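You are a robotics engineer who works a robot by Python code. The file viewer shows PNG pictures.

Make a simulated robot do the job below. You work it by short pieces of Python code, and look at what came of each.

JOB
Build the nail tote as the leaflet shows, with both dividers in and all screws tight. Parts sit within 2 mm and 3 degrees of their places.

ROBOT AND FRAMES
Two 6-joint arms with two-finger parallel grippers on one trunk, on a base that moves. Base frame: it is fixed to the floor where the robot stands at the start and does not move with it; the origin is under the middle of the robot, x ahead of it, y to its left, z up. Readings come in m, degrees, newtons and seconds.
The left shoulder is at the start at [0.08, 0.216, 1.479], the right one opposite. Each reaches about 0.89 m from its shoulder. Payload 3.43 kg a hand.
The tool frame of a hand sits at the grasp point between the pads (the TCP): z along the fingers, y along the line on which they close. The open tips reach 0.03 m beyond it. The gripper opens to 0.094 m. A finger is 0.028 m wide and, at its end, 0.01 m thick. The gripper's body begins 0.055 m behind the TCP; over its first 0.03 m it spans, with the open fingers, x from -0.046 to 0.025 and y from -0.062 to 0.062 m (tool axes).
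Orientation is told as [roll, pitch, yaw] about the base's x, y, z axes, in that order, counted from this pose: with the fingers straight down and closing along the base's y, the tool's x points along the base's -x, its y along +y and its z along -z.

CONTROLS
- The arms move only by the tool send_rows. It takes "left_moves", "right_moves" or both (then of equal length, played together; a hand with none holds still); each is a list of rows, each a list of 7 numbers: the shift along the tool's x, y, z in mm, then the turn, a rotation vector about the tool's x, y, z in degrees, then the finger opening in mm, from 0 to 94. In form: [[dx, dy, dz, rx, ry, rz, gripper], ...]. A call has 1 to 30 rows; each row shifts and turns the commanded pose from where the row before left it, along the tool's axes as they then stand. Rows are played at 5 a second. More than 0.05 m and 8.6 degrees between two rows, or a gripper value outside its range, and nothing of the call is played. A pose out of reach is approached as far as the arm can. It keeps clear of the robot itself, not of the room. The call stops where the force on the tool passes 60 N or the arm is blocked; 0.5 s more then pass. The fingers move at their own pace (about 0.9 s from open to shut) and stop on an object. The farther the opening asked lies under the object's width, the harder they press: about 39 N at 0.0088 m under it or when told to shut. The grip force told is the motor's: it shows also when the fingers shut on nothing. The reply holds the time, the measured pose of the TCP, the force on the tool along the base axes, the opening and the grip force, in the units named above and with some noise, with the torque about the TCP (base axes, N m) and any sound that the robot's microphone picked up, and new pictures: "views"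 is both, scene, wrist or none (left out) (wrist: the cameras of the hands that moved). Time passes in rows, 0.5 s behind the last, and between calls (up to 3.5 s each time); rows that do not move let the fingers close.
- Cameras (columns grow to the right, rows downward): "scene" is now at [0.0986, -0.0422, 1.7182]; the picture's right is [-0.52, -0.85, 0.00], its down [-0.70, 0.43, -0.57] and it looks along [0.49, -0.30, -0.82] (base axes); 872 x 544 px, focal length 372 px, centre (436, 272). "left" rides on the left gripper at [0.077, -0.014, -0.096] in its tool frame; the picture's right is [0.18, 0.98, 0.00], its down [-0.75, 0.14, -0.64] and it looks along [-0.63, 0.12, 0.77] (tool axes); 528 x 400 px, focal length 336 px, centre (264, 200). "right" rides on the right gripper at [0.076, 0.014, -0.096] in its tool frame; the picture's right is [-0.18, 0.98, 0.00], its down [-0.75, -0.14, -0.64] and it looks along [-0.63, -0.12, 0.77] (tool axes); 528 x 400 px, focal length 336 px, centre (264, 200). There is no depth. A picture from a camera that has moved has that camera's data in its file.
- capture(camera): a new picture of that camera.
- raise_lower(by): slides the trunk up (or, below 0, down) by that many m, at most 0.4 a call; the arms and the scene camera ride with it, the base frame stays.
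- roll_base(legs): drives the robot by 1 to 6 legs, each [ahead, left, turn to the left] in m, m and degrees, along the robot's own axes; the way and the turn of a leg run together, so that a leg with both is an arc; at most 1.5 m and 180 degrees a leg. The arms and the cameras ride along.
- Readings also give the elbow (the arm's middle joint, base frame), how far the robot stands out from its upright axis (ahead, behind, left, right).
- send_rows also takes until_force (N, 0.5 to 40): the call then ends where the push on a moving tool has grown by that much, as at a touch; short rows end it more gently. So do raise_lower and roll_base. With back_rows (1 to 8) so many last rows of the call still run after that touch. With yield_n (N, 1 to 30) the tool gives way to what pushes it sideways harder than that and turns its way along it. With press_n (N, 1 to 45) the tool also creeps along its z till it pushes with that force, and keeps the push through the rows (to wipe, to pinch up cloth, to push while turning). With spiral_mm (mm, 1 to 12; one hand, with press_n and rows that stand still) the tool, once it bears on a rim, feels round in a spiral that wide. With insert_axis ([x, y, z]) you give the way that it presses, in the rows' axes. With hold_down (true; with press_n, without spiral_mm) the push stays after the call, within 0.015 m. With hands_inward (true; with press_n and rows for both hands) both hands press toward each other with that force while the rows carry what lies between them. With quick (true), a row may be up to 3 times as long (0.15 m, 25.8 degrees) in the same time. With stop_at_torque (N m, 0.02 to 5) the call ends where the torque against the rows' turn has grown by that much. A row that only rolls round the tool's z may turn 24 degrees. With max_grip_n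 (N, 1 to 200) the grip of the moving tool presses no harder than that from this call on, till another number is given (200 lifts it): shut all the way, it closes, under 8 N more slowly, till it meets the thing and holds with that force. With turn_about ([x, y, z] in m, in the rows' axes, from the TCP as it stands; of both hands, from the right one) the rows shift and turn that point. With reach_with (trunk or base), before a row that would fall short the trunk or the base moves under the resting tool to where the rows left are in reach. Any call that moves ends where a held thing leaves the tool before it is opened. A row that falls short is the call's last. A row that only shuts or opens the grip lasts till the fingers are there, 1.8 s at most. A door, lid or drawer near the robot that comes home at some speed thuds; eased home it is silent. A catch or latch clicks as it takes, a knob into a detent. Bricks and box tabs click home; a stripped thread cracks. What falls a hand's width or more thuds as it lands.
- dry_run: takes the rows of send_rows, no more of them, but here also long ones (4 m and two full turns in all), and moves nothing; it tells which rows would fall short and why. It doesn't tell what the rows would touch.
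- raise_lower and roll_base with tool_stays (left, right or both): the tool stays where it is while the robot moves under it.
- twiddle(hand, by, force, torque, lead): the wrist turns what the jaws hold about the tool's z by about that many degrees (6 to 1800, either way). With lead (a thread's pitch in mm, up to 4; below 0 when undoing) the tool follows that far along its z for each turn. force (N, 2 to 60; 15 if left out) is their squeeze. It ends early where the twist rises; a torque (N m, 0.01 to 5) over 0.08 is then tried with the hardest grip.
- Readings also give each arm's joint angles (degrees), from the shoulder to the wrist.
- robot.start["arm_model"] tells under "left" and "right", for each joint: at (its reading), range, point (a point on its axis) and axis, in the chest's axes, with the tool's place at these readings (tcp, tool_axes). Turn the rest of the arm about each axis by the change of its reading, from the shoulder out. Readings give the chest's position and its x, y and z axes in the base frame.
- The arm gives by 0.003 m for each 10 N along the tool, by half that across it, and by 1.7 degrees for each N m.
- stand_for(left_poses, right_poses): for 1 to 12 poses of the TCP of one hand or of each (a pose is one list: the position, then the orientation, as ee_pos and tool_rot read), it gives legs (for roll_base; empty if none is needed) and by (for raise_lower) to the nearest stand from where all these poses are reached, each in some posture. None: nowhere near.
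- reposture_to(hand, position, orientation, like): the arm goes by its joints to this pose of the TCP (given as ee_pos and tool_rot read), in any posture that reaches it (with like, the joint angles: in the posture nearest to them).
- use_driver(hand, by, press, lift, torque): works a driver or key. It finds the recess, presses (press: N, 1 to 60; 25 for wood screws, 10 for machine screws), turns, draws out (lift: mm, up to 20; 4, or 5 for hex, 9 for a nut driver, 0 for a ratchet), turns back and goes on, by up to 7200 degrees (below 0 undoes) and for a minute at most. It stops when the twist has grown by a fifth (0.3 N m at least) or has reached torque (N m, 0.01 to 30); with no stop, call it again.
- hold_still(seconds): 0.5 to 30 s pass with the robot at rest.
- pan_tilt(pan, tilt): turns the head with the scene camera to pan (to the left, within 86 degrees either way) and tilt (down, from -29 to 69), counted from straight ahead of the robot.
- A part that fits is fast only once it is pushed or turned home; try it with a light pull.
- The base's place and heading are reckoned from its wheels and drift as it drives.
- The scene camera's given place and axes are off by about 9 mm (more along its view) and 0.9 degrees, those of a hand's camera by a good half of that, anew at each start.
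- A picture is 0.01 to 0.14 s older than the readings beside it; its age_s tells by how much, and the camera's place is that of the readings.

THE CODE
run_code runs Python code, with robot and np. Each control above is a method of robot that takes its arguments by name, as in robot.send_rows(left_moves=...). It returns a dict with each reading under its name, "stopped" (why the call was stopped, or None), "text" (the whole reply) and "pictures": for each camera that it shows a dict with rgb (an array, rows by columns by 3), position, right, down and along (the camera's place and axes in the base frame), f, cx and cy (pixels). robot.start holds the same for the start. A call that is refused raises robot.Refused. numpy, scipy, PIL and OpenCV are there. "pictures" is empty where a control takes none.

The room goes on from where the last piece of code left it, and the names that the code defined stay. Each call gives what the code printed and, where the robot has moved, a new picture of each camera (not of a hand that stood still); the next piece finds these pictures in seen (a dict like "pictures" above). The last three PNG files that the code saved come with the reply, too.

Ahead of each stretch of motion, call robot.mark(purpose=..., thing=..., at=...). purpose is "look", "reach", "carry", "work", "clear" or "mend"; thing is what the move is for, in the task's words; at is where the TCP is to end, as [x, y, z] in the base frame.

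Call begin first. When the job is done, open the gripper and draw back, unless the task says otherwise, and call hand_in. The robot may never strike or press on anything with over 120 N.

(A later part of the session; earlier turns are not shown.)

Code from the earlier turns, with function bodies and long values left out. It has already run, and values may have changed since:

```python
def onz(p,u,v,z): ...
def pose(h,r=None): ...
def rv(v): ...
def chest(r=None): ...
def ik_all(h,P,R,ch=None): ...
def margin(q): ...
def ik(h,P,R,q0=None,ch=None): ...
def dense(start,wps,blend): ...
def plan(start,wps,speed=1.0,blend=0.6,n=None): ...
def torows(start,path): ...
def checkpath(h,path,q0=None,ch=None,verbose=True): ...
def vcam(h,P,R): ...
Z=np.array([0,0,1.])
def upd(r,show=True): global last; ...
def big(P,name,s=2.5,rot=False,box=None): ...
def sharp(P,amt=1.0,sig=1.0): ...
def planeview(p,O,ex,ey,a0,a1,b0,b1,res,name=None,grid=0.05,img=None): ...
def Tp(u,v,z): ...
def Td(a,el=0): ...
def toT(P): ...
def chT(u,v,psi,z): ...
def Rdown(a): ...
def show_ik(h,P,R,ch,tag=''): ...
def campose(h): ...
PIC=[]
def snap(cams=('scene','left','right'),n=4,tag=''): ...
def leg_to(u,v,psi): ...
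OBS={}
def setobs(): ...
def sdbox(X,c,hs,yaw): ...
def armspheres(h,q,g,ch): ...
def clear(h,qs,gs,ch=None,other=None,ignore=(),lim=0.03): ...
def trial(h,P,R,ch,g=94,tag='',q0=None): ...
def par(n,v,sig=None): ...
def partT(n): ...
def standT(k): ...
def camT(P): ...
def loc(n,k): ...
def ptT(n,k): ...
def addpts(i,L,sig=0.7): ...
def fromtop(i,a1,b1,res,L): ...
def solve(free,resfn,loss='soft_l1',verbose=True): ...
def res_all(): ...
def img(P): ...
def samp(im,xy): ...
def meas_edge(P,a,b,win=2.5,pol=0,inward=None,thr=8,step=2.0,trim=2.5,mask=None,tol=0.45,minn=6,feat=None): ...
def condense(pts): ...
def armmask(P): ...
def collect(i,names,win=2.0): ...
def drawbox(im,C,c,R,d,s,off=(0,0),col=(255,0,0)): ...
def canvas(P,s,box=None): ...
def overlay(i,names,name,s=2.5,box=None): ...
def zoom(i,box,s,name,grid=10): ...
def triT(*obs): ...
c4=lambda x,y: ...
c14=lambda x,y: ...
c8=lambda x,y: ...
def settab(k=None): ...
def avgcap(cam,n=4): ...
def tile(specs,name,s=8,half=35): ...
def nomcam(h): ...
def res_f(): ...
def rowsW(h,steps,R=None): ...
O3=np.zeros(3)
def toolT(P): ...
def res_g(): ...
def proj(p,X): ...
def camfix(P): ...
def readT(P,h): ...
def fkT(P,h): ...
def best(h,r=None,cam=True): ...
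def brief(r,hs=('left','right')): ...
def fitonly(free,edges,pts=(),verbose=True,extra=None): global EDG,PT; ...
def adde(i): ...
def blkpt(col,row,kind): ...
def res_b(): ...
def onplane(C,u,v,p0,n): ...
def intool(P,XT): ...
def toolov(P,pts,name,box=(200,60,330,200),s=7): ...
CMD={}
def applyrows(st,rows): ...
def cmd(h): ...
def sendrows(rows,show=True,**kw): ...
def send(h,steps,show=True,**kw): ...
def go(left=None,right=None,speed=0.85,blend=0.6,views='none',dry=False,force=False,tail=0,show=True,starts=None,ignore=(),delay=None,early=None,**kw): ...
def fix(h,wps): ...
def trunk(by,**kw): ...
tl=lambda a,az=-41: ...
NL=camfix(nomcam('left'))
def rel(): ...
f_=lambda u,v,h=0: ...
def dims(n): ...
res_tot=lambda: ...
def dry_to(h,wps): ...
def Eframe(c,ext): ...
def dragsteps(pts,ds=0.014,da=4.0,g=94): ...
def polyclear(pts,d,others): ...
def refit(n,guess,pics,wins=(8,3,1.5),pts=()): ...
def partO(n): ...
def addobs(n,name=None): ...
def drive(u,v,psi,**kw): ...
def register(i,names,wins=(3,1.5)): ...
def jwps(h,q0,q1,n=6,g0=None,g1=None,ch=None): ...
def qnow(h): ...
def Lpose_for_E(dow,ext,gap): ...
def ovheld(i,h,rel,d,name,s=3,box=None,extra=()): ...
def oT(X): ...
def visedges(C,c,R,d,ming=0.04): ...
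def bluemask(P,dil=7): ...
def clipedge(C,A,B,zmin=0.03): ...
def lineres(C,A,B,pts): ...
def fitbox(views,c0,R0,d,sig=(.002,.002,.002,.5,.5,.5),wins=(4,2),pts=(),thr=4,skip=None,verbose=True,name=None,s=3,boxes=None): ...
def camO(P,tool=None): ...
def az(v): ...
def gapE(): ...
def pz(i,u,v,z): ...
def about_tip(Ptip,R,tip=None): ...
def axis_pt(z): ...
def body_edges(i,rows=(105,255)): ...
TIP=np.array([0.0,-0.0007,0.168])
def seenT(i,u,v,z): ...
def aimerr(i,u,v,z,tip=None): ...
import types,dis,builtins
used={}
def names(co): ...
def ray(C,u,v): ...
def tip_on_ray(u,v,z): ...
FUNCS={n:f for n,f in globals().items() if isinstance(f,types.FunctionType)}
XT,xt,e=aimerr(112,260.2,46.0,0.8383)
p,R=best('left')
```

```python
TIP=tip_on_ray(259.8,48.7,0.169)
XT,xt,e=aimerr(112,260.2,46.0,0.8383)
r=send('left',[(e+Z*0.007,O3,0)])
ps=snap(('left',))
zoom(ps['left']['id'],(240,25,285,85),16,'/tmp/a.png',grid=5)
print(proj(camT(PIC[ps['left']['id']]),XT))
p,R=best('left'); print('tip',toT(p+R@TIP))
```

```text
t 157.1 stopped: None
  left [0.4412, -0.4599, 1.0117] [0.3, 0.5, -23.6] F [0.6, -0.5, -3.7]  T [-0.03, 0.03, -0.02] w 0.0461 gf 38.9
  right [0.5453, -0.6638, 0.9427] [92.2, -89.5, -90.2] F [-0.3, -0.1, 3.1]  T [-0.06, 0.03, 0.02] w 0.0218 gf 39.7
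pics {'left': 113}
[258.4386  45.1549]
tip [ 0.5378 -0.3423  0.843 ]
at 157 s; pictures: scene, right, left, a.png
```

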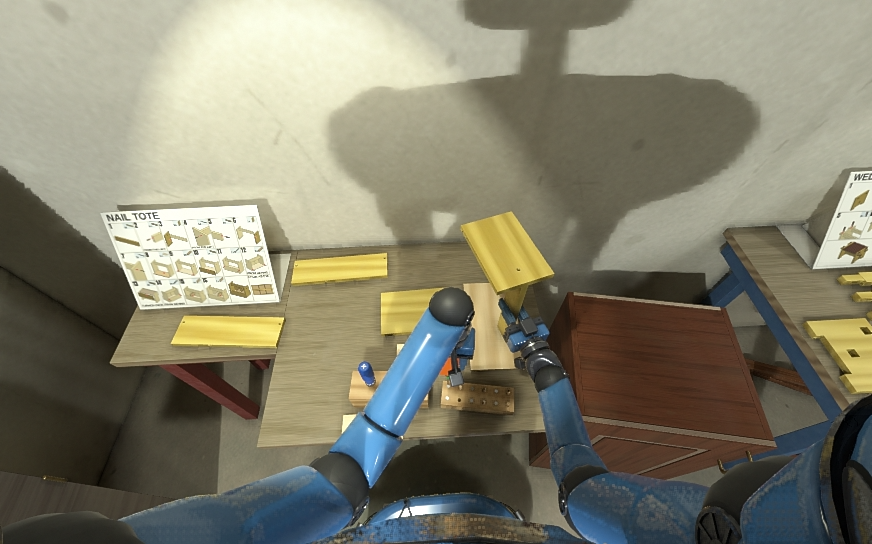

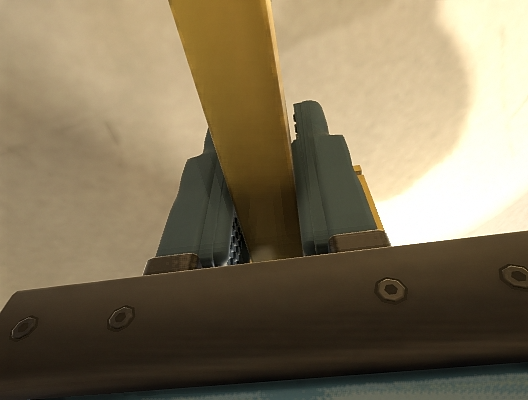

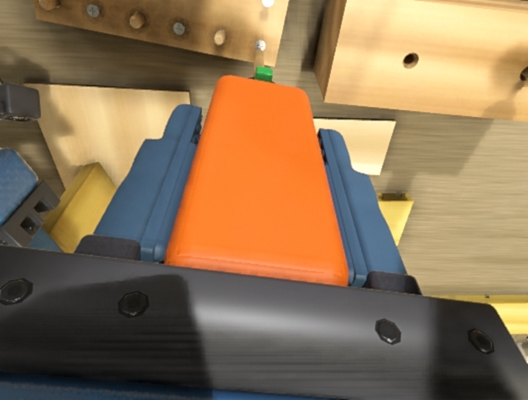

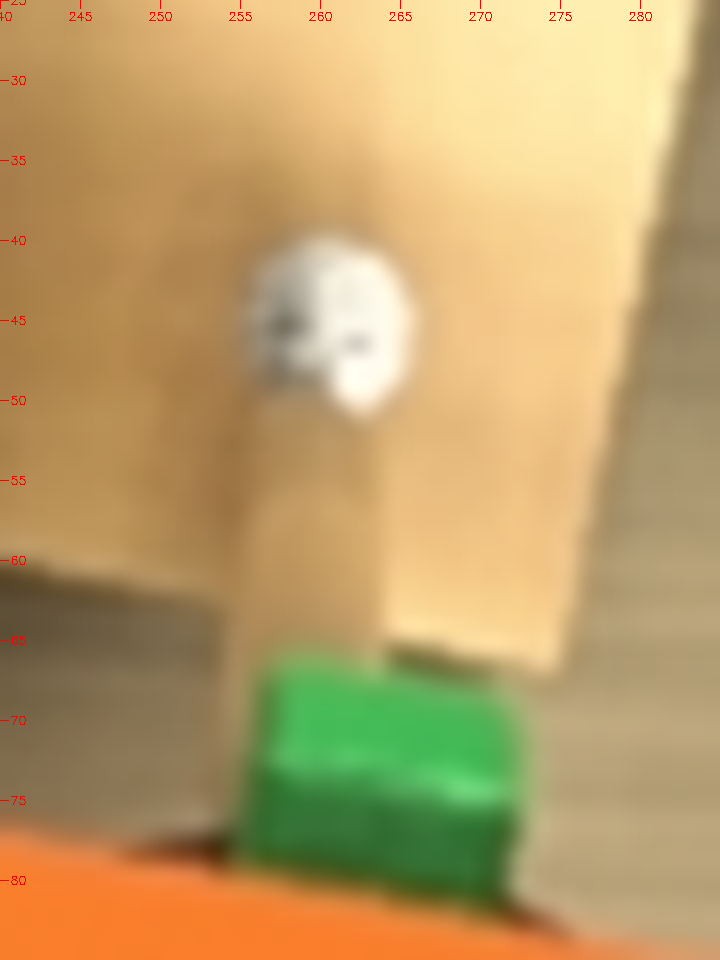

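```python
robot.mark(purpose='work',thing='screw',at=list(map(float,best('left')[0]+Z*0.015)))
r=robot.use_driver(hand='left',by=360,press=6,lift=20)
upd(r); CMD.clear()
print(r['text'][:300]); print({k:v for k,v in r.items() if not k.startswith(('left_','right_','chest','head','robot','stands','text','pictures'))})
ps=snap(('left',))
zoom(ps['left']['id'],(240,15,285,85),14,'/tmp/a.png',grid=5)
p,R=best('left'); print('tip',toT(p+R@TIP))
```

```text
Traceback (most recent call last):
  File "code111", line 2, in <module>
    r=robot.use_driver(hand='left',by=360,press=6,lift=20)
Refused: the controller broke the call off; the robot may have moved
at 239 s; pictures: scene, right, left
```

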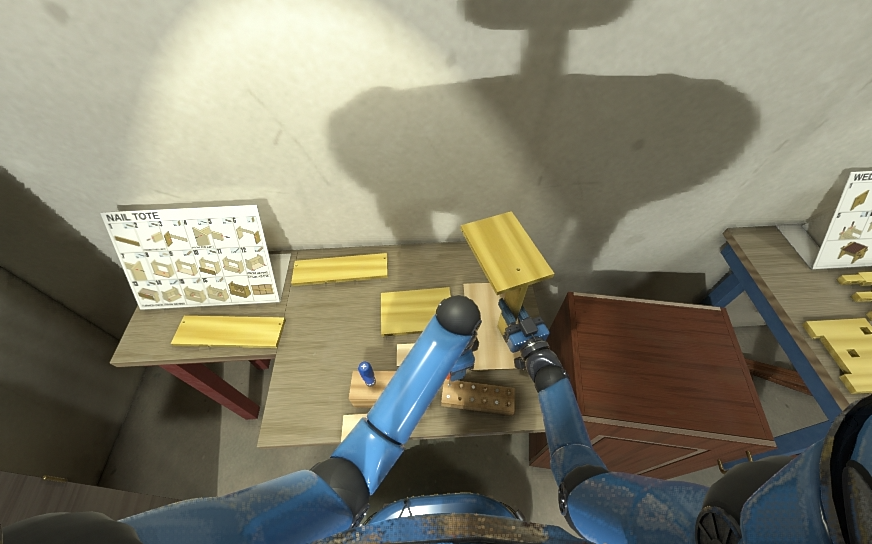

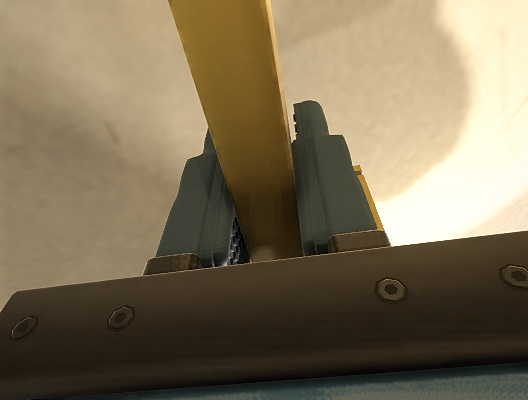

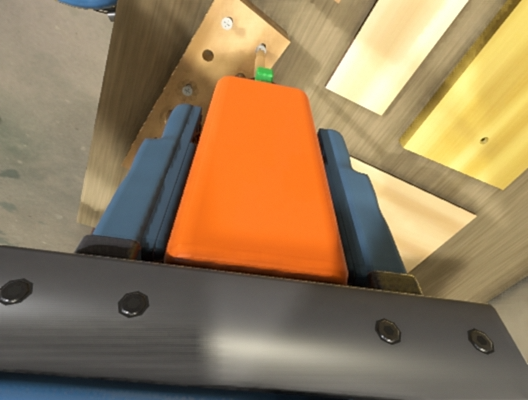

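```python
r=robot.capture(camera='left'); print(r['text']); print(r.keys())
CMD.clear()
```

```text
taken
dict_keys(['stopped', 'text', 'taken', 'pictures'])
at 239 s; pictures: none, as the robot has not moved
```

```python
r=robot.hold_still(seconds=0.5); upd(r); print(r['text'])
ps=snap(('scene','left'))
zoom(ps['left']['id'],(240,15,285,85),14,'/tmp/a.png',grid=5)
zoom(ps['scene']['id'],(410,340,530,430),8,'/tmp/b.png',grid=10)
p,R=best('left'); print('tip',toT(p+R@TIP),R[:,2],az(-R[:,0]))
```

```text
t 239.6 stopped: None
  left [0.4353, -0.4662, 1.0057] [2.2, 1.0, -89.4] F [0.3, 0.5, -3.4] [0.16, 0.5, -3.4] T [-0.01, 0.0, -0.06] w 0.0462 gf 38.7
  right [0.5453, -0.6637, 0.9425] [89.7, -89.7, -87.7] F [0.1, -0.3, 1.3] [-0.61, 0.05, 1.99] T [-0.06, 0.06, 0.0] w 0.0218 gf 38.8
t: 239.6
left_ee_pos: [0.4353, -0.4662, 1.0057]
left_tool_rot: [2.2, 1.0, -89.4]
left_force: [0.3, 0.5, -3.4]
left_mean force: [0.16, 0.5, -3.4]
left_wrist_torque: [-0.01, 0.0, -0.06]
left_grip_width: 0.0462
left_grip_force: 38.7
left_joint angles: [-39.2, 12.8, 0.0, 93.2, -2.4, -105.4, -36.8]
left_elbow: [0.2355, -0.2144, 1.158]
right_ee_pos: [0.5453, -0.6637, 0.9425]
right_tool_rot: [89.7, -89.7, -87.7]
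right_force: [0.1, -0.3, 1.3]
right_mean force: [-0.61, 0.05, 1.99]
right_wrist_torque: [-0.06, 0.06, 0.0]
right_grip_width: 0.0218
right_grip_force: 38.8
right_joint angles: [11.1, 3.4, 0.0, 54.1, 136.4, -41.3, -144.0]
right_elbow: [0.1157, -0.5665, 1.1462]
trunk travel left (down, up): [-0.836, 0.004]
robot x, y, heading: [0.0383, -0.3123, -14.0]
stands out: [0.613, 0.406, 0.354, 0.367]
chest position: [0.0384, -0.3121, 1.5037]
chest axes: [[0.9699, -0.2433, -0.0002], [0.2433, 0.9699, 0.0], [0.0002, 0.0, 1.0]]
head pan, tilt: [-4.0, 54.0]
pics {'scene': 114, 'left': 115}
tip [ 0.5393 -0.3456  0.8374] [ 0.0387  0.0164 -0.9991] -75.60902545272685
at 240 s; pictures: scene, a.png, b.png
```

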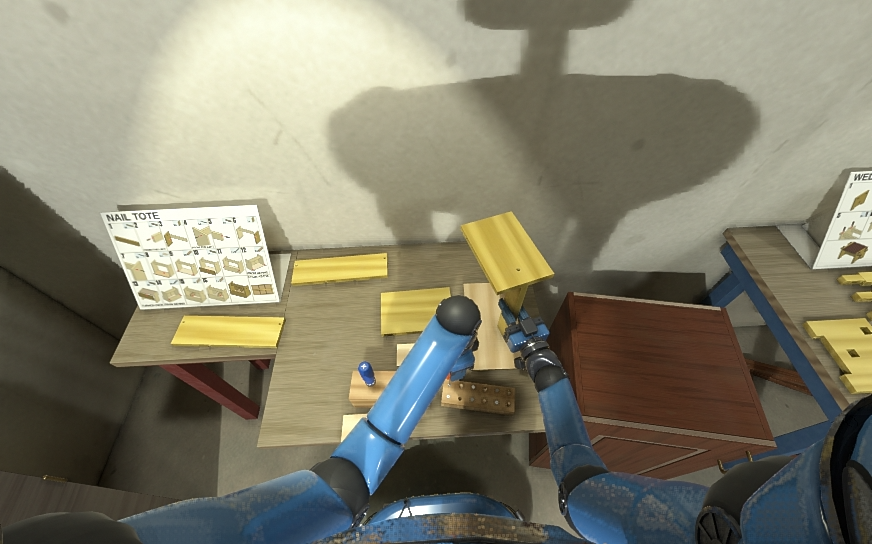

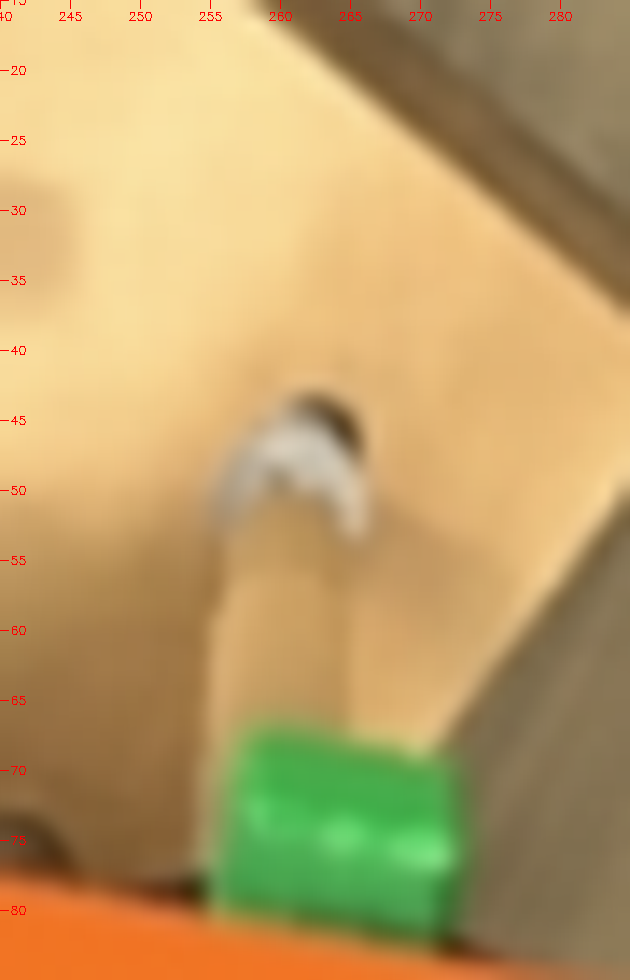

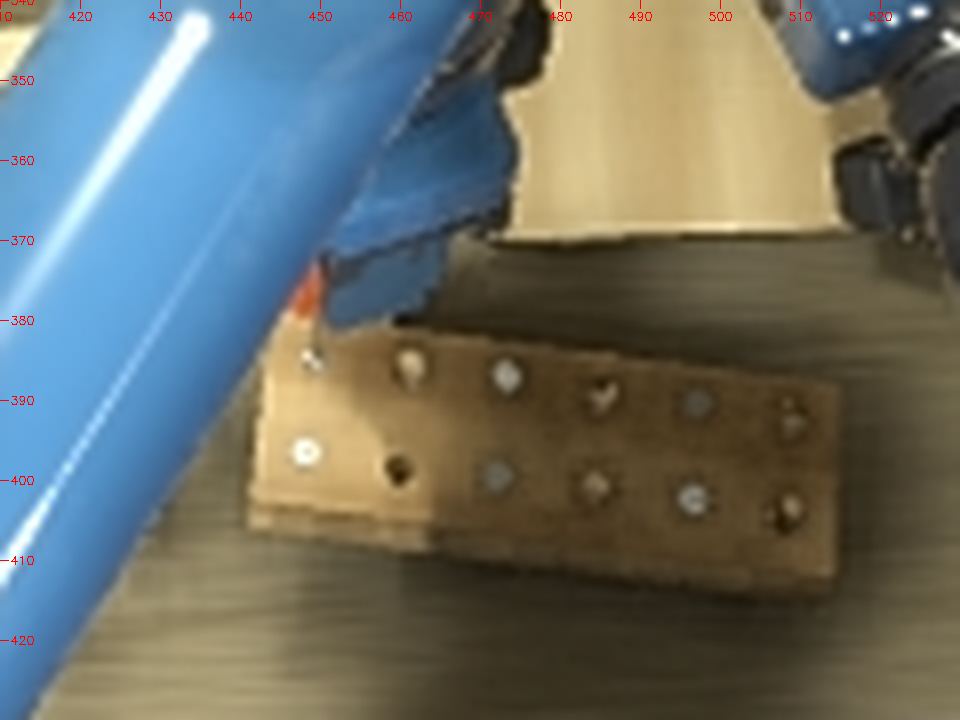

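```python
cands=[]
for i,P_ in enumerate(PIC[:108]):
    try: C=camT(P_)
    except Exception as ex: continue
    X=np.array([0.54,-0.24,0.93]); d_=X-C['position']
    if d_@C['along']<0.05: continue
    uv=proj(C,X); H_,W_=P_['rgb'].shape[:2]
    if 10<uv[0]<W_-10 and 10<uv[1]<H_-10:
        im_=np.asarray(P_['mean'],float); u_,v_=int(uv[0]),int(uv[1]); px=im_[v_-3:v_+4,u_-3:u_+4].mean((0,1))
        cands.append((i,P_['cam'],round(float(np.linalg.norm(d_)),2),round(float(np.degrees(np.arccos(-d_[2]/np.linalg.norm(d_))))),np.round(px).tolist(),np.round(uv).tolist()))
for c_ in cands:
    if c_[1]!='scene' or c_[3]>26: print(c_)
```

```text
Traceback (most recent call last):
  File "code114", line 9, in <module>
    im_=np.asarray(P_['mean'],float); u_,v_=int(uv[0]),int(uv[1]); px=im_[v_-3:v_+4,u_-3:u_+4].mean((0,1))
                   ~~^^^^^^^^
KeyError: 'mean'
at 240 s; pictures: none, as the robot has not moved
```

```python
cands=[]
for i,P_ in enumerate(PIC[:108]):
    try: C=camT(P_)
    except Exception as ex: continue
    X=np.array([0.54,-0.24,0.93]); d_=X-C['position']
    if d_@C['along']<0.05: continue
    uv=proj(C,X); H_,W_=P_['rgb'].shape[:2]
    if 10<uv[0]<W_-10 and 10<uv[1]<H_-10:
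        im_=np.asarray(P_['rgb'],float); u_,v_=int(uv[0]),int(uv[1]); px=im_[v_-3:v_+4,u_-3:u_+4].mean((0,1))
        cands.append((i,P_['cam'],round(float(np.linalg.norm(d_)),2),round(float(np.degrees(np.arccos(-d_[2]/np.linalg.norm(d_))))),np.round(px).tolist(),np.round(uv).tolist()))
for c_ in cands:
    if (c_[1]!='scene' or c_[3]>26) and c_[4][0]>1.5*c_[4][2]: print(c_)
```

```text
(0, 'scene', 0.95, 31, [109.0, 49.0, 15.0], [471.0, 298.0])
(4, 'scene', 0.95, 31, [110.0, 50.0, 15.0], [471.0, 298.0])
(5, 'scene', 0.95, 31, [116.0, 53.0, 16.0], [471.0, 298.0])
(77, 'scene', 0.83, 31, [114.0, 52.0, 16.0], [456.0, 304.0])
(80, 'scene', 0.83, 31, [113.0, 52.0, 15.0], [456.0, 304.0])
(83, 'scene', 0.83, 31, [113.0, 52.0, 16.0], [456.0, 304.0])
(85, 'scene', 0.83, 31, [115.0, 53.0, 16.0], [456.0, 304.0])
(105, 'left', 0.24, 22, [250.0, 127.0, 44.0], [275.0, 30.0])
(107, 'left', 0.16, 29, [252.0, 129.0, 42.0], [255.0, 135.0])
at 240 s; pictures: none, as the robot has not moved
```

```python
zoom(4,(400,250,510,340),9,'/tmp/a.png',grid=20)
zoom(77,(380,250,500,350),9,'/tmp/b.png',grid=20)
print([(i,P_['cam'],P_.get('tag')) for i,P_ in enumerate(PIC[:30])])
import glob; print(glob.glob('/tmp/*.png')[:80], glob.glob('*.png')[:80])
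```

```text
[(0, 'scene', ''), (1, 'left', ''), (2, 'right', ''), (3, 'left', ''), (4, 'scene', ''), (5, 'scene', ''), (6, 'left', ''), (7, 'right', ''), (8, 'scene', ''), (9, 'left', ''), (10, 'right', ''), (11, 'scene', ''), (12, 'left', ''), (13, 'right', ''), (14, 'scene', ''), (15, 'left', ''), (16, 'left', ''), (17, 'scene', ''), (18, 'left', ''), (19, 'scene', ''), (20, 'left', ''), (21, 'scene', ''), (22, 'left', ''), (23, 'left', ''), (24, 'scene', ''), (25, 'left', ''), (26, 'left', ''), (27, 'scene', ''), (28, 'left', ''), (29, 'scene', '')]
['/tmp/now_scene.png', '/tmp/a.png', '/tmp/now_left.png', '/tmp/now_right.png', '/tmp/b.png'] ['a.png', 'c.png', 'b.png']
at 240 s; pictures: a.png, b.png
```

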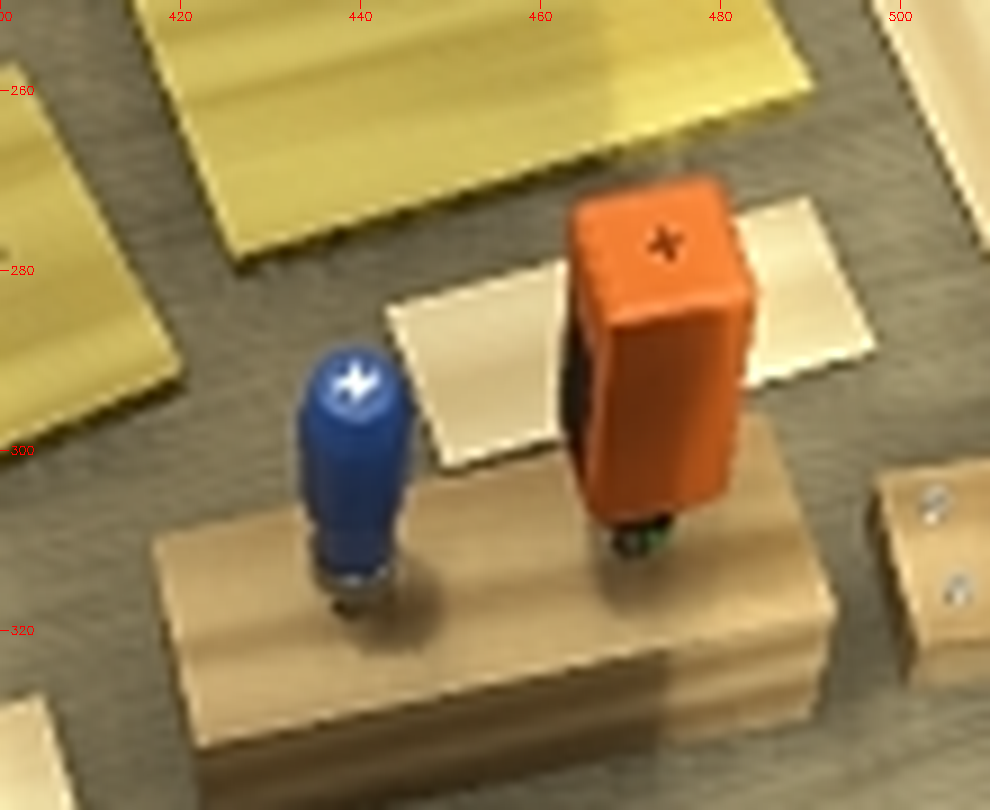

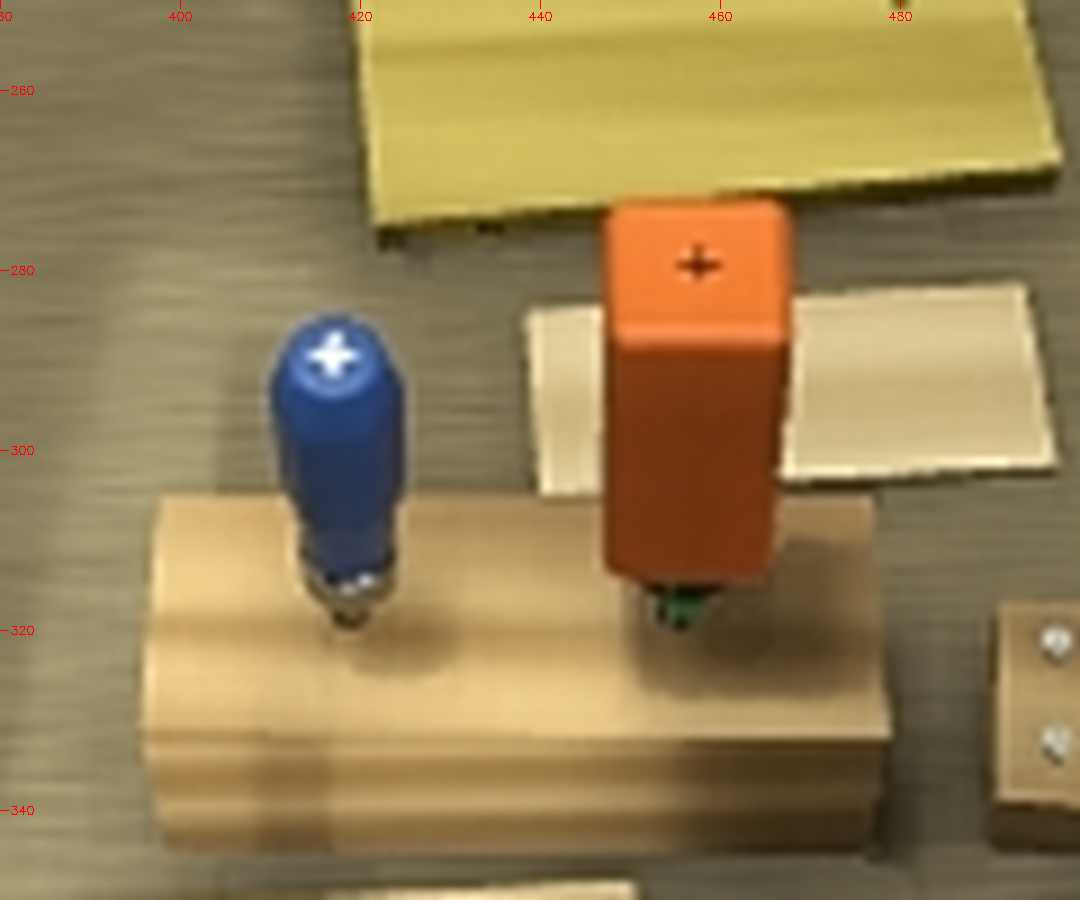

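```python
p,R=best('left'); CMD.clear()
TIP=tip_on_ray(260.3,49.0,0.169)
tip0=p+R@TIP
Rv=Rdown(-75)
robot.mark(purpose='carry',thing='screw',at=list(map(float,about_tip(tip0+Z*0.045,Rv))))
from scipy.spatial.transform import Rotation as Rot_
def rmix(Ra,Rb,t): return Rot_.from_rotvec(Rot_.from_matrix(Rb@Ra.T).as_rotvec()*t).as_matrix()@Ra
pts=[(about_tip(tip0+Z*dz_,rmix(R,Rv,t)),rmix(R,Rv,t),0) for dz_,t in ((0.004,0.2),(0.010,0.5),(0.018,0.8),(0.027,1),(0.036,1),(0.045,1))]
steps=[];pp,RR_=p,R
for P_,R_,g_ in pts:
    steps.append((P_-pp,Rot_.from_matrix(R_@RR_.T).as_rotvec(degrees=True),0)); pp,RR_=P_,R_
print(rowsW('left',steps)[:2] if True else None)
trial('left',pts[-1][0],pts[-1][1],chest(),46,q0=qnow('left'))
import dis; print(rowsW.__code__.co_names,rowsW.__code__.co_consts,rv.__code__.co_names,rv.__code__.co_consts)
```

```text
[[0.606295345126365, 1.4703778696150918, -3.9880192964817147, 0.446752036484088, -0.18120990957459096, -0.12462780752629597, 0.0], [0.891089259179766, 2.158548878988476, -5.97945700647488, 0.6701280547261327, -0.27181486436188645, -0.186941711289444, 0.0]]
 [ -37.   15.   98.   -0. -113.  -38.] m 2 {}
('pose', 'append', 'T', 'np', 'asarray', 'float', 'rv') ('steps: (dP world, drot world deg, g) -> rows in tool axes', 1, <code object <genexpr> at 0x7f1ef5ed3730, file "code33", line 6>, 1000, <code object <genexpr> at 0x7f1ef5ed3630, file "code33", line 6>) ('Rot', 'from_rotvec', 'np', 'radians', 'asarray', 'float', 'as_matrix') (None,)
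at 240 s; pictures: none, as the robot has not moved
```

```python
r=send('left',steps)
ps=snap(('scene','left'))
zoom(ps['left']['id'],(235,5,290,85),12,'/tmp/a.png',grid=5)
zoom(ps['scene']['id'],(410,340,530,430),8,'/tmp/b.png',grid=10)
```

```text
t 241.3 stopped: None
  left [0.4417, -0.4632, 1.0514] [0.2, 0.1, -88.9] F [0.3, -0.2, -3.3]  T [-0.01, 0.01, 0.02] w 0.0462 gf 39.1
  right [0.5454, -0.6638, 0.9426] [84.1, -89.5, -82.2] F [-0.2, 0.2, 3.0]  T [-0.02, 0.09, 0.02] w 0.0218 gf 39.4
pics {'scene': 116, 'left': 117}
at 241 s; pictures: scene, right, left, a.png, b.png
```

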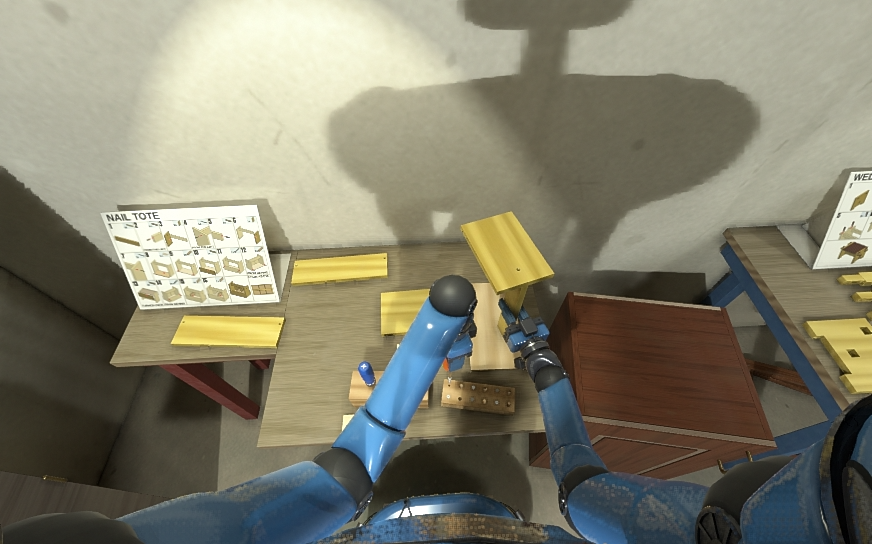

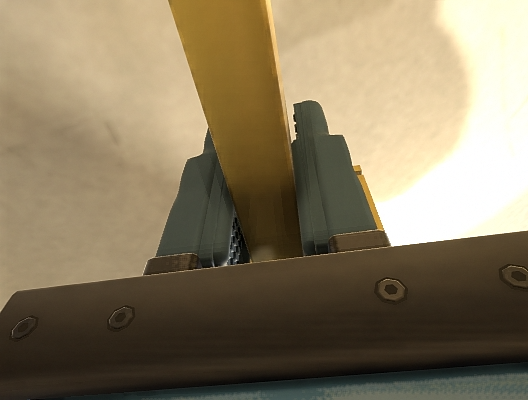

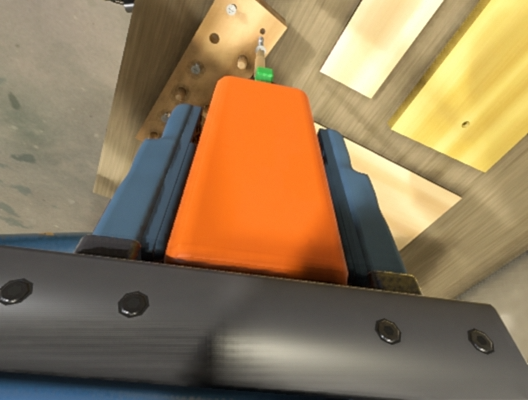

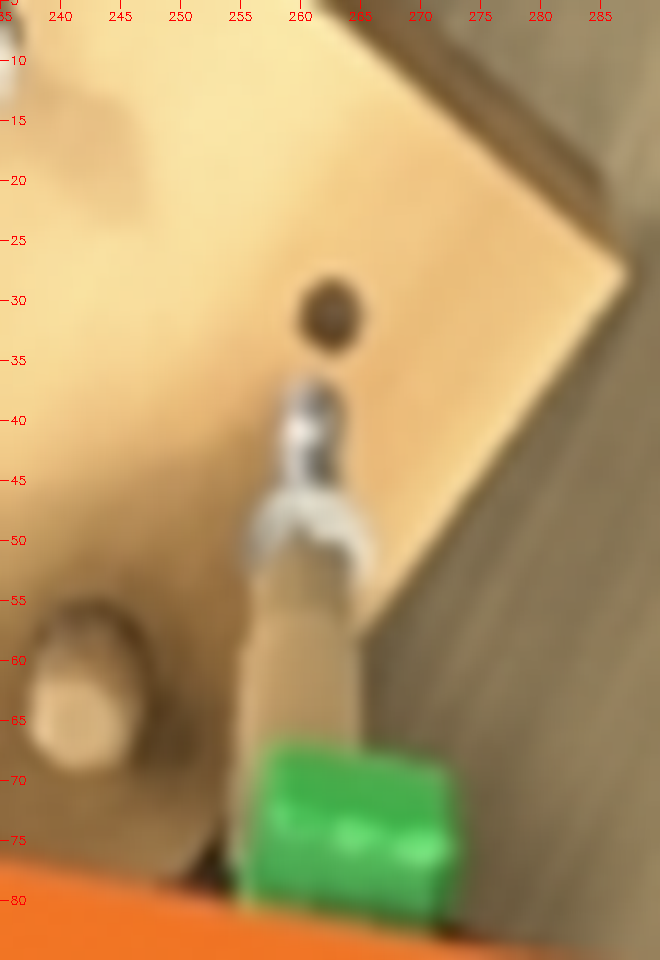

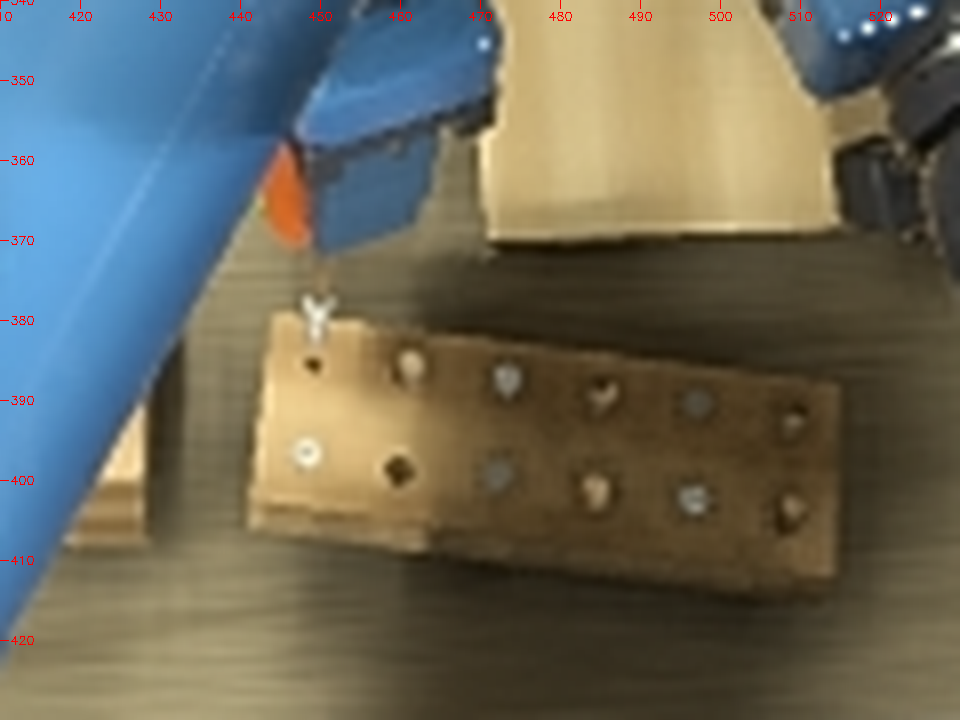

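```python
X,err=triT((117,260.8,50.3),(116,449.6,378.7)); print('head',X,err,intool(PIC[117],X))
for z in (0.160,0.165,0.17): print('head',tip_on_ray(260.8,50.3,z))
for z in (0.19,0.195,0.20,0.205): print('point',tip_on_ray(260.8,36.0,z))
print('block hole',seenT(117,262.6,31.3,0.832), seenT(116,449.2,385.6,0.832))
zoom(116,(495,250,545,290),16,'/tmp/a.png',grid=5)
```

```text
head [ 0.5414 -0.3451  0.8822] [0. 0.] [-0.0007  0.0003  0.1678]
head [ 0.0019 -0.0002  0.16  ]
head [0.0004 0.     0.165 ]
head [-0.001   0.0002  0.17  ]
point [ 0.0037 -0.0009  0.19  ]
point [ 0.0025 -0.0008  0.195 ]
point [ 0.0012 -0.0006  0.2   ]
point [ 0.     -0.0004  0.205 ]
block hole [ 0.542  -0.3437  0.832 ] [ 0.5417 -0.3448  0.832 ]
at 241 s; pictures: a.png
```

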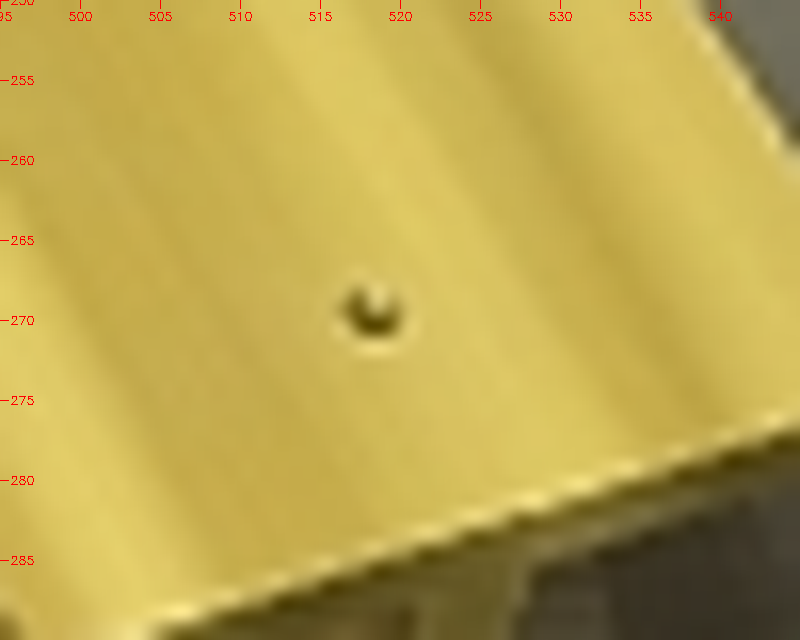

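```python
HOLE=seenT(116,518.3,269.4,1.0914); print(HOLE)
SPT=np.array([0.0,-0.0004,0.203])
Rv=Rdown(-75)
Pe=about_tip(Tp(HOLE[0],HOLE[1],1.0914+0.014),Rv,SPT)
wps=[(Tp(0.535,-0.345,1.10),tl(8,-37)@Rv,0),(Tp(0.545,-0.36,1.18),tl(15,-37)@Rv,0),(Tp(0.58,-0.395,1.275),tl(18,-38)@Rv,0),(Tp(0.635,-0.45,1.32),tl(11,-40)@Rv,0),(Tp(0.685,-0.496,1.322),tl(2,-40)@Rv,0),(Pe,Rv,0)]
for P_,R_,g_ in wps:
    print(np.round(toT(P_+R_@SPT),3),end=' '); trial('left',P_,R_,chest(),46,q0=qnow('left'))
go(left=wps,dry=True,speed=0.7)
```

```text
[ 0.7051 -0.513   1.0914]
[ 0.557 -0.362  0.899]  [ -38.   13.  110.   -0. -115.  -37.] m -0 {}
[ 0.587 -0.392  0.984]  [ -38.   19.  118.   -1. -122.  -37.] m -7 {}
[ 0.629 -0.434  1.082]  [ -39.   34.  113.   -1. -129.  -36.] m -14 {}
[ 0.664 -0.475  1.121]  [ -40.   51.   89.    0. -129.  -35.] m -14 {}
[ 0.69  -0.501  1.119]  [ -40.   66.   55.   -0. -120.  -35.] m -5 {}
[ 0.705 -0.513  1.105]  [ -40.   74.   35.   -0. -110.  -35.] m 5 {}
left rows 14 min margin -14.7 max step 19.6 end [ -40.   74.    0.   35.   -0. -110.  -35.]
left hand would fall short: row 3, 4, 5, 6, 7, 8, 9, 10, 11 (row 3: joint 5 at its end (1 is at the shoulder); short by 0.033 m and 3.0 degrees; another posture of the arm reaches the last pose; with reach_with the robot looks for a place from which the rows are in reach)
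at 241 s; pictures: scene
```

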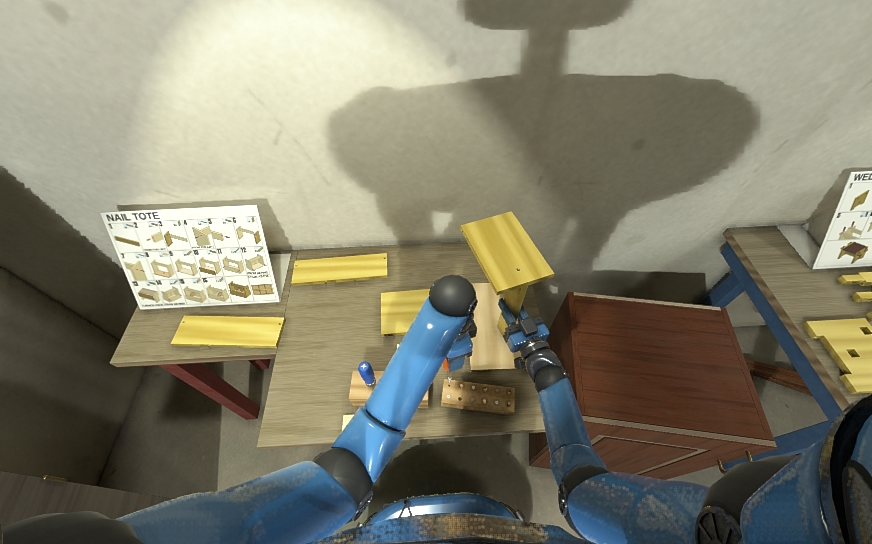

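```python
cp_,cR_=chest()
def fq(h,q,g=0,ch=None):
    return jwps(h,np.array(q,float),np.array(q,float),n=1,g0=g,g1=g,ch=ch)[0]
def boxdist(XT,name):
    c,hs,yaw=OBS[name]; a=np.radians(yaw); d=np.asarray(XT)-np.array(c); l=np.array([np.cos(a)*d[0]+np.sin(a)*d[1],-np.sin(a)*d[0]+np.cos(a)*d[1],d[2]])
    q=np.abs(l)-np.array(hs); return np.linalg.norm(np.maximum(q,0))+min(q.max(),0)
qs=[[-35,22,0,99,0,-111,-38],[-32,35,0,95,0,-110,-39],[-31,50,0,81,0,-110,-39],[-33,64,0,60,0,-110,-38],[-37.5,73,0,42,0,-111,-36]]
wps=[fq('left',q) for q in qs]+[(Pe,Rv,0)]
for P_,R_,g_ in wps:
    t=toT(P_+R_@SPT); print(np.round(toT(P_),3),np.round(t,3),round(np.degrees(np.arccos(-R_[2,2]))),round(boxdist(t,'E1'),3),round(boxdist(t,'handle'),3))
go(left=wps,dry=True,speed=0.7)
```

```text
[ 0.599 -0.367  1.112] [ 0.628 -0.388  0.912] 10 0.179 0.131
[ 0.68  -0.387  1.211] [ 0.738 -0.424  1.021] 20 0.056 0.079
[ 0.74  -0.412  1.288] [ 0.801 -0.45   1.099] 21 0.007 0.101
[ 0.758 -0.451  1.326] [ 0.799 -0.478  1.129] 14 0.038 0.097
[ 0.727 -0.494  1.329] [ 0.738 -0.502  1.127] 4 0.035 0.046
[ 0.706 -0.513  1.308] [ 0.705 -0.513  1.105] 0 0.014 0.018
left rows 15 min margin 1.9 max step 12.7 end [ -40.   74.    0.   35.   -0. -110.  -35.]
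every row is in reach
at 241 s; pictures: scene
```

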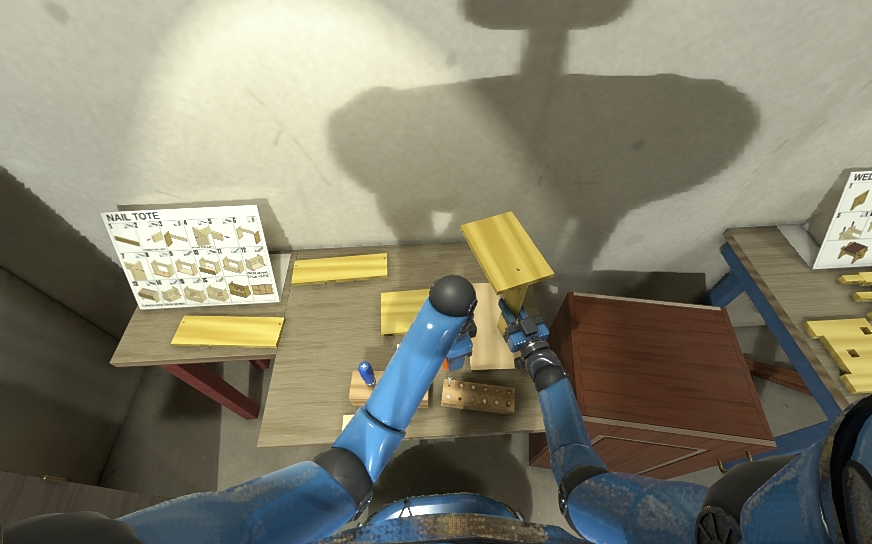

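```python
qs=[[-32,23,0,96,0,-112,-39],[-27,37,0,87,0,-111.5,-42],[-25.5,53,0,72,0,-111.5,-43],[-29,67,0,55,0,-111.5,-41],[-36,74,0,41,0,-111.5,-37]]
wps=[fq('left',q) for q in qs]+[(Pe,Rv,0)]
ok=True
for P_,R_,g_ in wps:
    t=toT(P_+R_@SPT); print(np.round(toT(P_),3),np.round(t,3),round(np.degrees(np.arccos(-R_[2,2]))),round(boxdist(t,'E1'),3),round(boxdist(t,'handle'),3))
def tipclear(wps,tips,names,start=None):
    a=start or cmd('left'); m=(9,None)
    for P_,R_,g_ in wps:
        for t in np.linspace(0,1,12):
            Pm=a[0]*(1-t)+P_*t; Rm=rmix(a[1],R_,t)
            for tp in tips:
                for n_ in names:
                    d_=boxdist(toT(Pm+Rm@np.array(tp)),n_)
                    if d_<m[0]: m=(d_,n_,np.round(toT(Pm+Rm@np.array(tp)),3))
        a=(P_,R_)
    return m
m=tipclear(wps[:-1],[SPT,[0,0,0.15],[0,0,0.1],[0,0,0.05]],['E1','handle']); print(m)
if m[0]>0.025:
    robot.mark(purpose='carry',thing='screw',at=list(map(float,Pe)))
    go(left=wps,speed=0.7,tail=1)
    ps=snap(('scene','left'))
    zoom(ps['left']['id'],(235,5,290,85),12,'/tmp/a.png',grid=5)
    zoom(ps['scene']['id'],(490,230,550,290),14,'/tmp/b.png',grid=5)
```

```text
[ 0.613 -0.345  1.103] [ 0.634 -0.358  0.901] 7 0.2 0.157
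[ 0.706 -0.344  1.183] [ 0.744 -0.364  0.985] 13 0.109 0.139
[ 0.771 -0.359  1.268] [ 0.813 -0.379  1.07 ] 14 0.027 0.156
[ 0.782 -0.41   1.332] [ 0.814 -0.428  1.132] 11 0.04 0.131
[ 0.737 -0.479  1.336] [ 0.747 -0.487  1.133] 4 0.041 0.058
[ 0.706 -0.513  1.308] [ 0.705 -0.513  1.105] 0 0.014 0.018
(np.float64(0.00833021536611503), 'E1', array([ 0.813, -0.402,  1.098]))
at 241 s; pictures: none, as the robot has not moved
```

```python
qs=[[-31,23,0,96,0,-112,-39],[-25,38,0,87,0,-111.5,-42],[-22.5,55,0,71,0,-111.5,-44],[-24,68,0,55,0,-111.5,-44],[-30,74,0,45,0,-111.5,-41],[-37,75,0,39,0,-111.3,-37]]
wps=[fq('left',q) for q in qs]+[(Pe,Rv,0)]
m=tipclear(wps[:-1],[SPT,[0,0,0.15],[0,0,0.1],[0,0,0.05]],['E1','handle']); print(m)
if m[0]>0.025:
    robot.mark(purpose='carry',thing='screw',at=list(map(float,Pe)))
    go(left=wps,speed=0.75,tail=1)
    ps=snap(('scene','left'))
    zoom(ps['left']['id'],(235,5,290,85),12,'/tmp/a.png',grid=5)
    zoom(ps['scene']['id'],(490,230,550,290),14,'/tmp/b.png',grid=5)
```

```text
(np.float64(0.04130334621466894), 'E1', array([ 0.841, -0.36 ,  1.108]))
left rows 18 min margin 1.7 max step 8.6 end [ -40.   74.    0.   35.   -0. -110.  -35.]
t 245.6 stopped: None
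  left [0.5626, -0.6639, 1.3101] [0.0, -0.2, -88.6] F [-0.1, -0.2, -3.2]  T [0.01, -0.03, 0.0] w 0.0462 gf 38.9
  right [0.5453, -0.6638, 0.9425] [96.3, -89.6, -94.3] F [0.3, 0.8, 2.8]  T [0.04, 0.04, 0.01] w 0.0218 gf 39.0
   left T [ 0.7058 -0.5112  1.31  ] err mm [0.7 1.5 1.6] deg 0.25
pics {'scene': 118, 'left': 119}
at 246 s; pictures: scene, right, left, a.png, b.png
```

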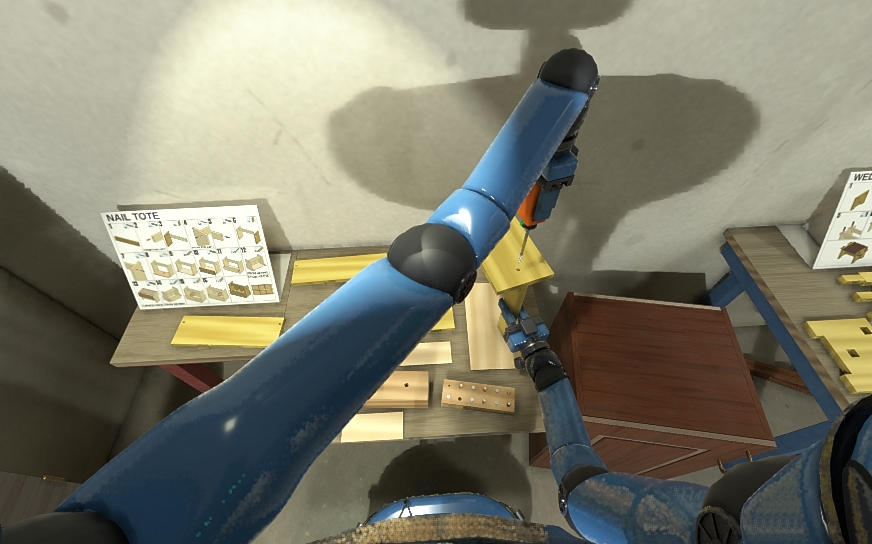

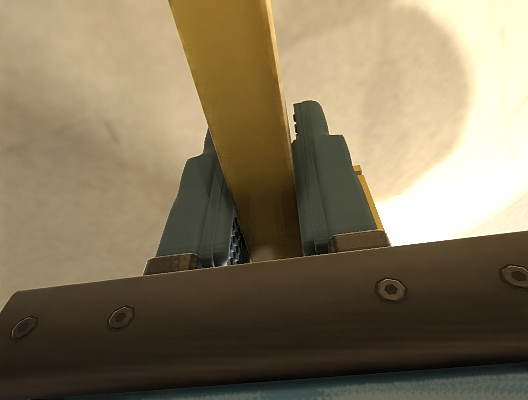

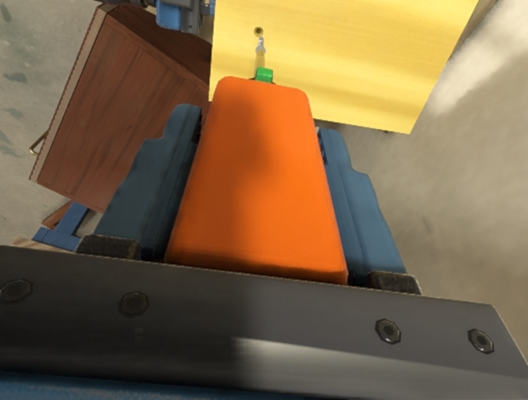

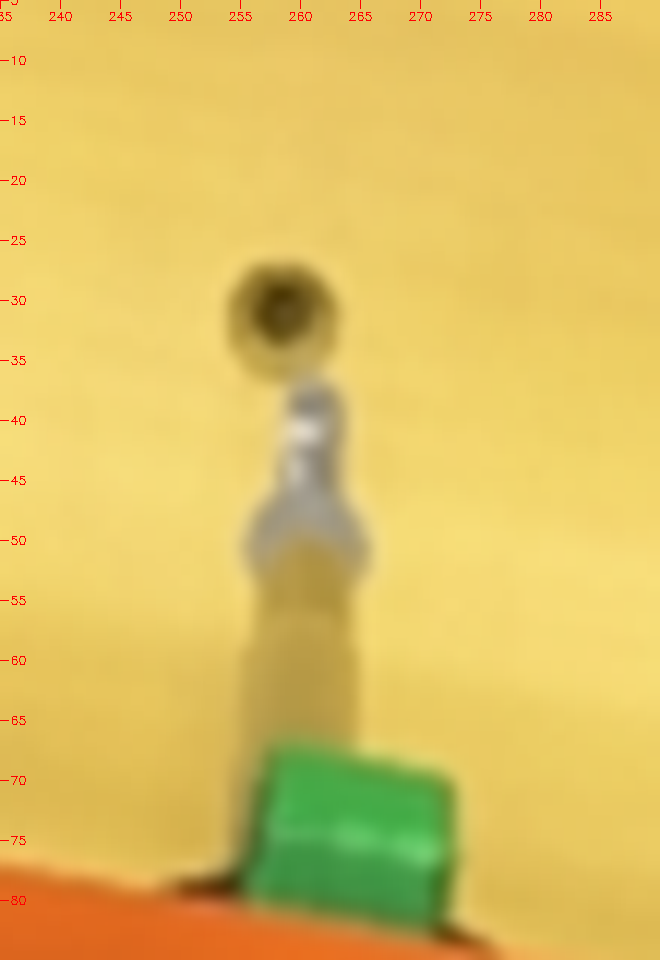

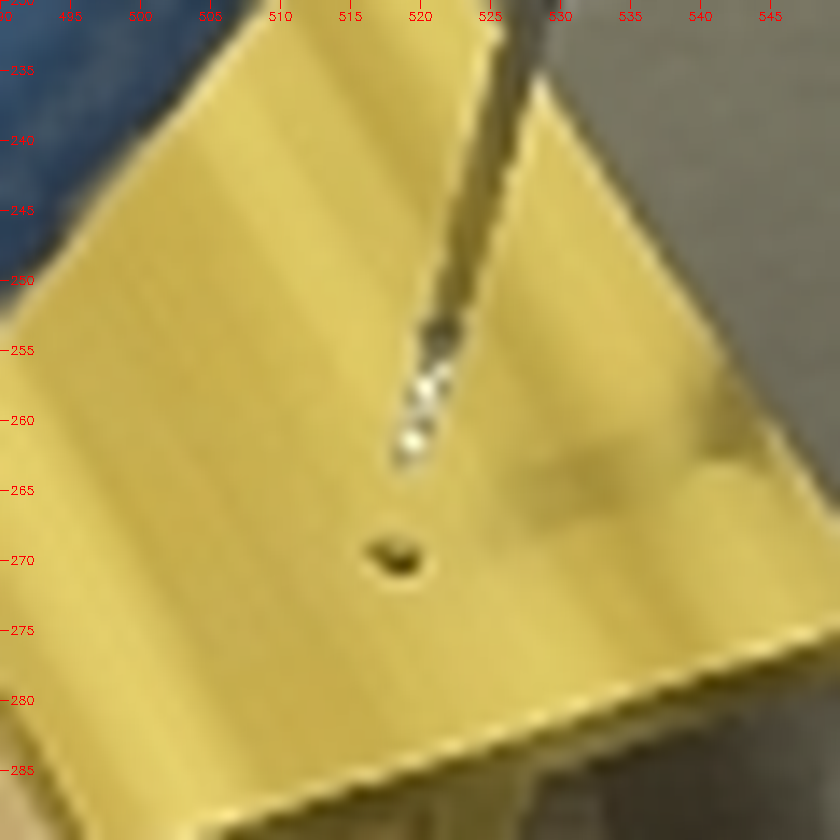

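```python
Xh,e1=triT((119,258.5,31.6),(118,518.3,269.3)); Xp,e2=triT((119,260.9,36.4),(118,519.0,263.6)); Xd,e3=triT((119,260.6,50.6),(118,521.6,253.3))
print('hole',Xh,e1,intool(PIC[119],Xh)); print('point',Xp,e2,intool(PIC[119],Xp)); print('head',Xd,e3,intool(PIC[119],Xd))
print('diff',Xh-Xp)
XT,xt,e=aimerr(119,258.5,31.6,1.0914,tip_on_ray(260.9,36.4,0.203)); print(XT,xt,e)
```

```text
hole [ 0.7038 -0.5125  1.0937] [0. 0.] [-0.0002 -0.0024  0.2169]
point [ 0.7054 -0.5109  1.1129] [0.4 0.4] [ 0.0009 -0.0005  0.1977]
head [ 0.7059 -0.5109  1.1485] [0.1 0.1] [ 0.0007 -0.0001  0.1621]
diff [-0.0016 -0.0016 -0.0192]
[ 0.704  -0.513   1.0914] [-0.0008 -0.0024  0.2192] [-0.002  -0.0011 -0.0162]
at 246 s; pictures: none, as the robot has not moved
```

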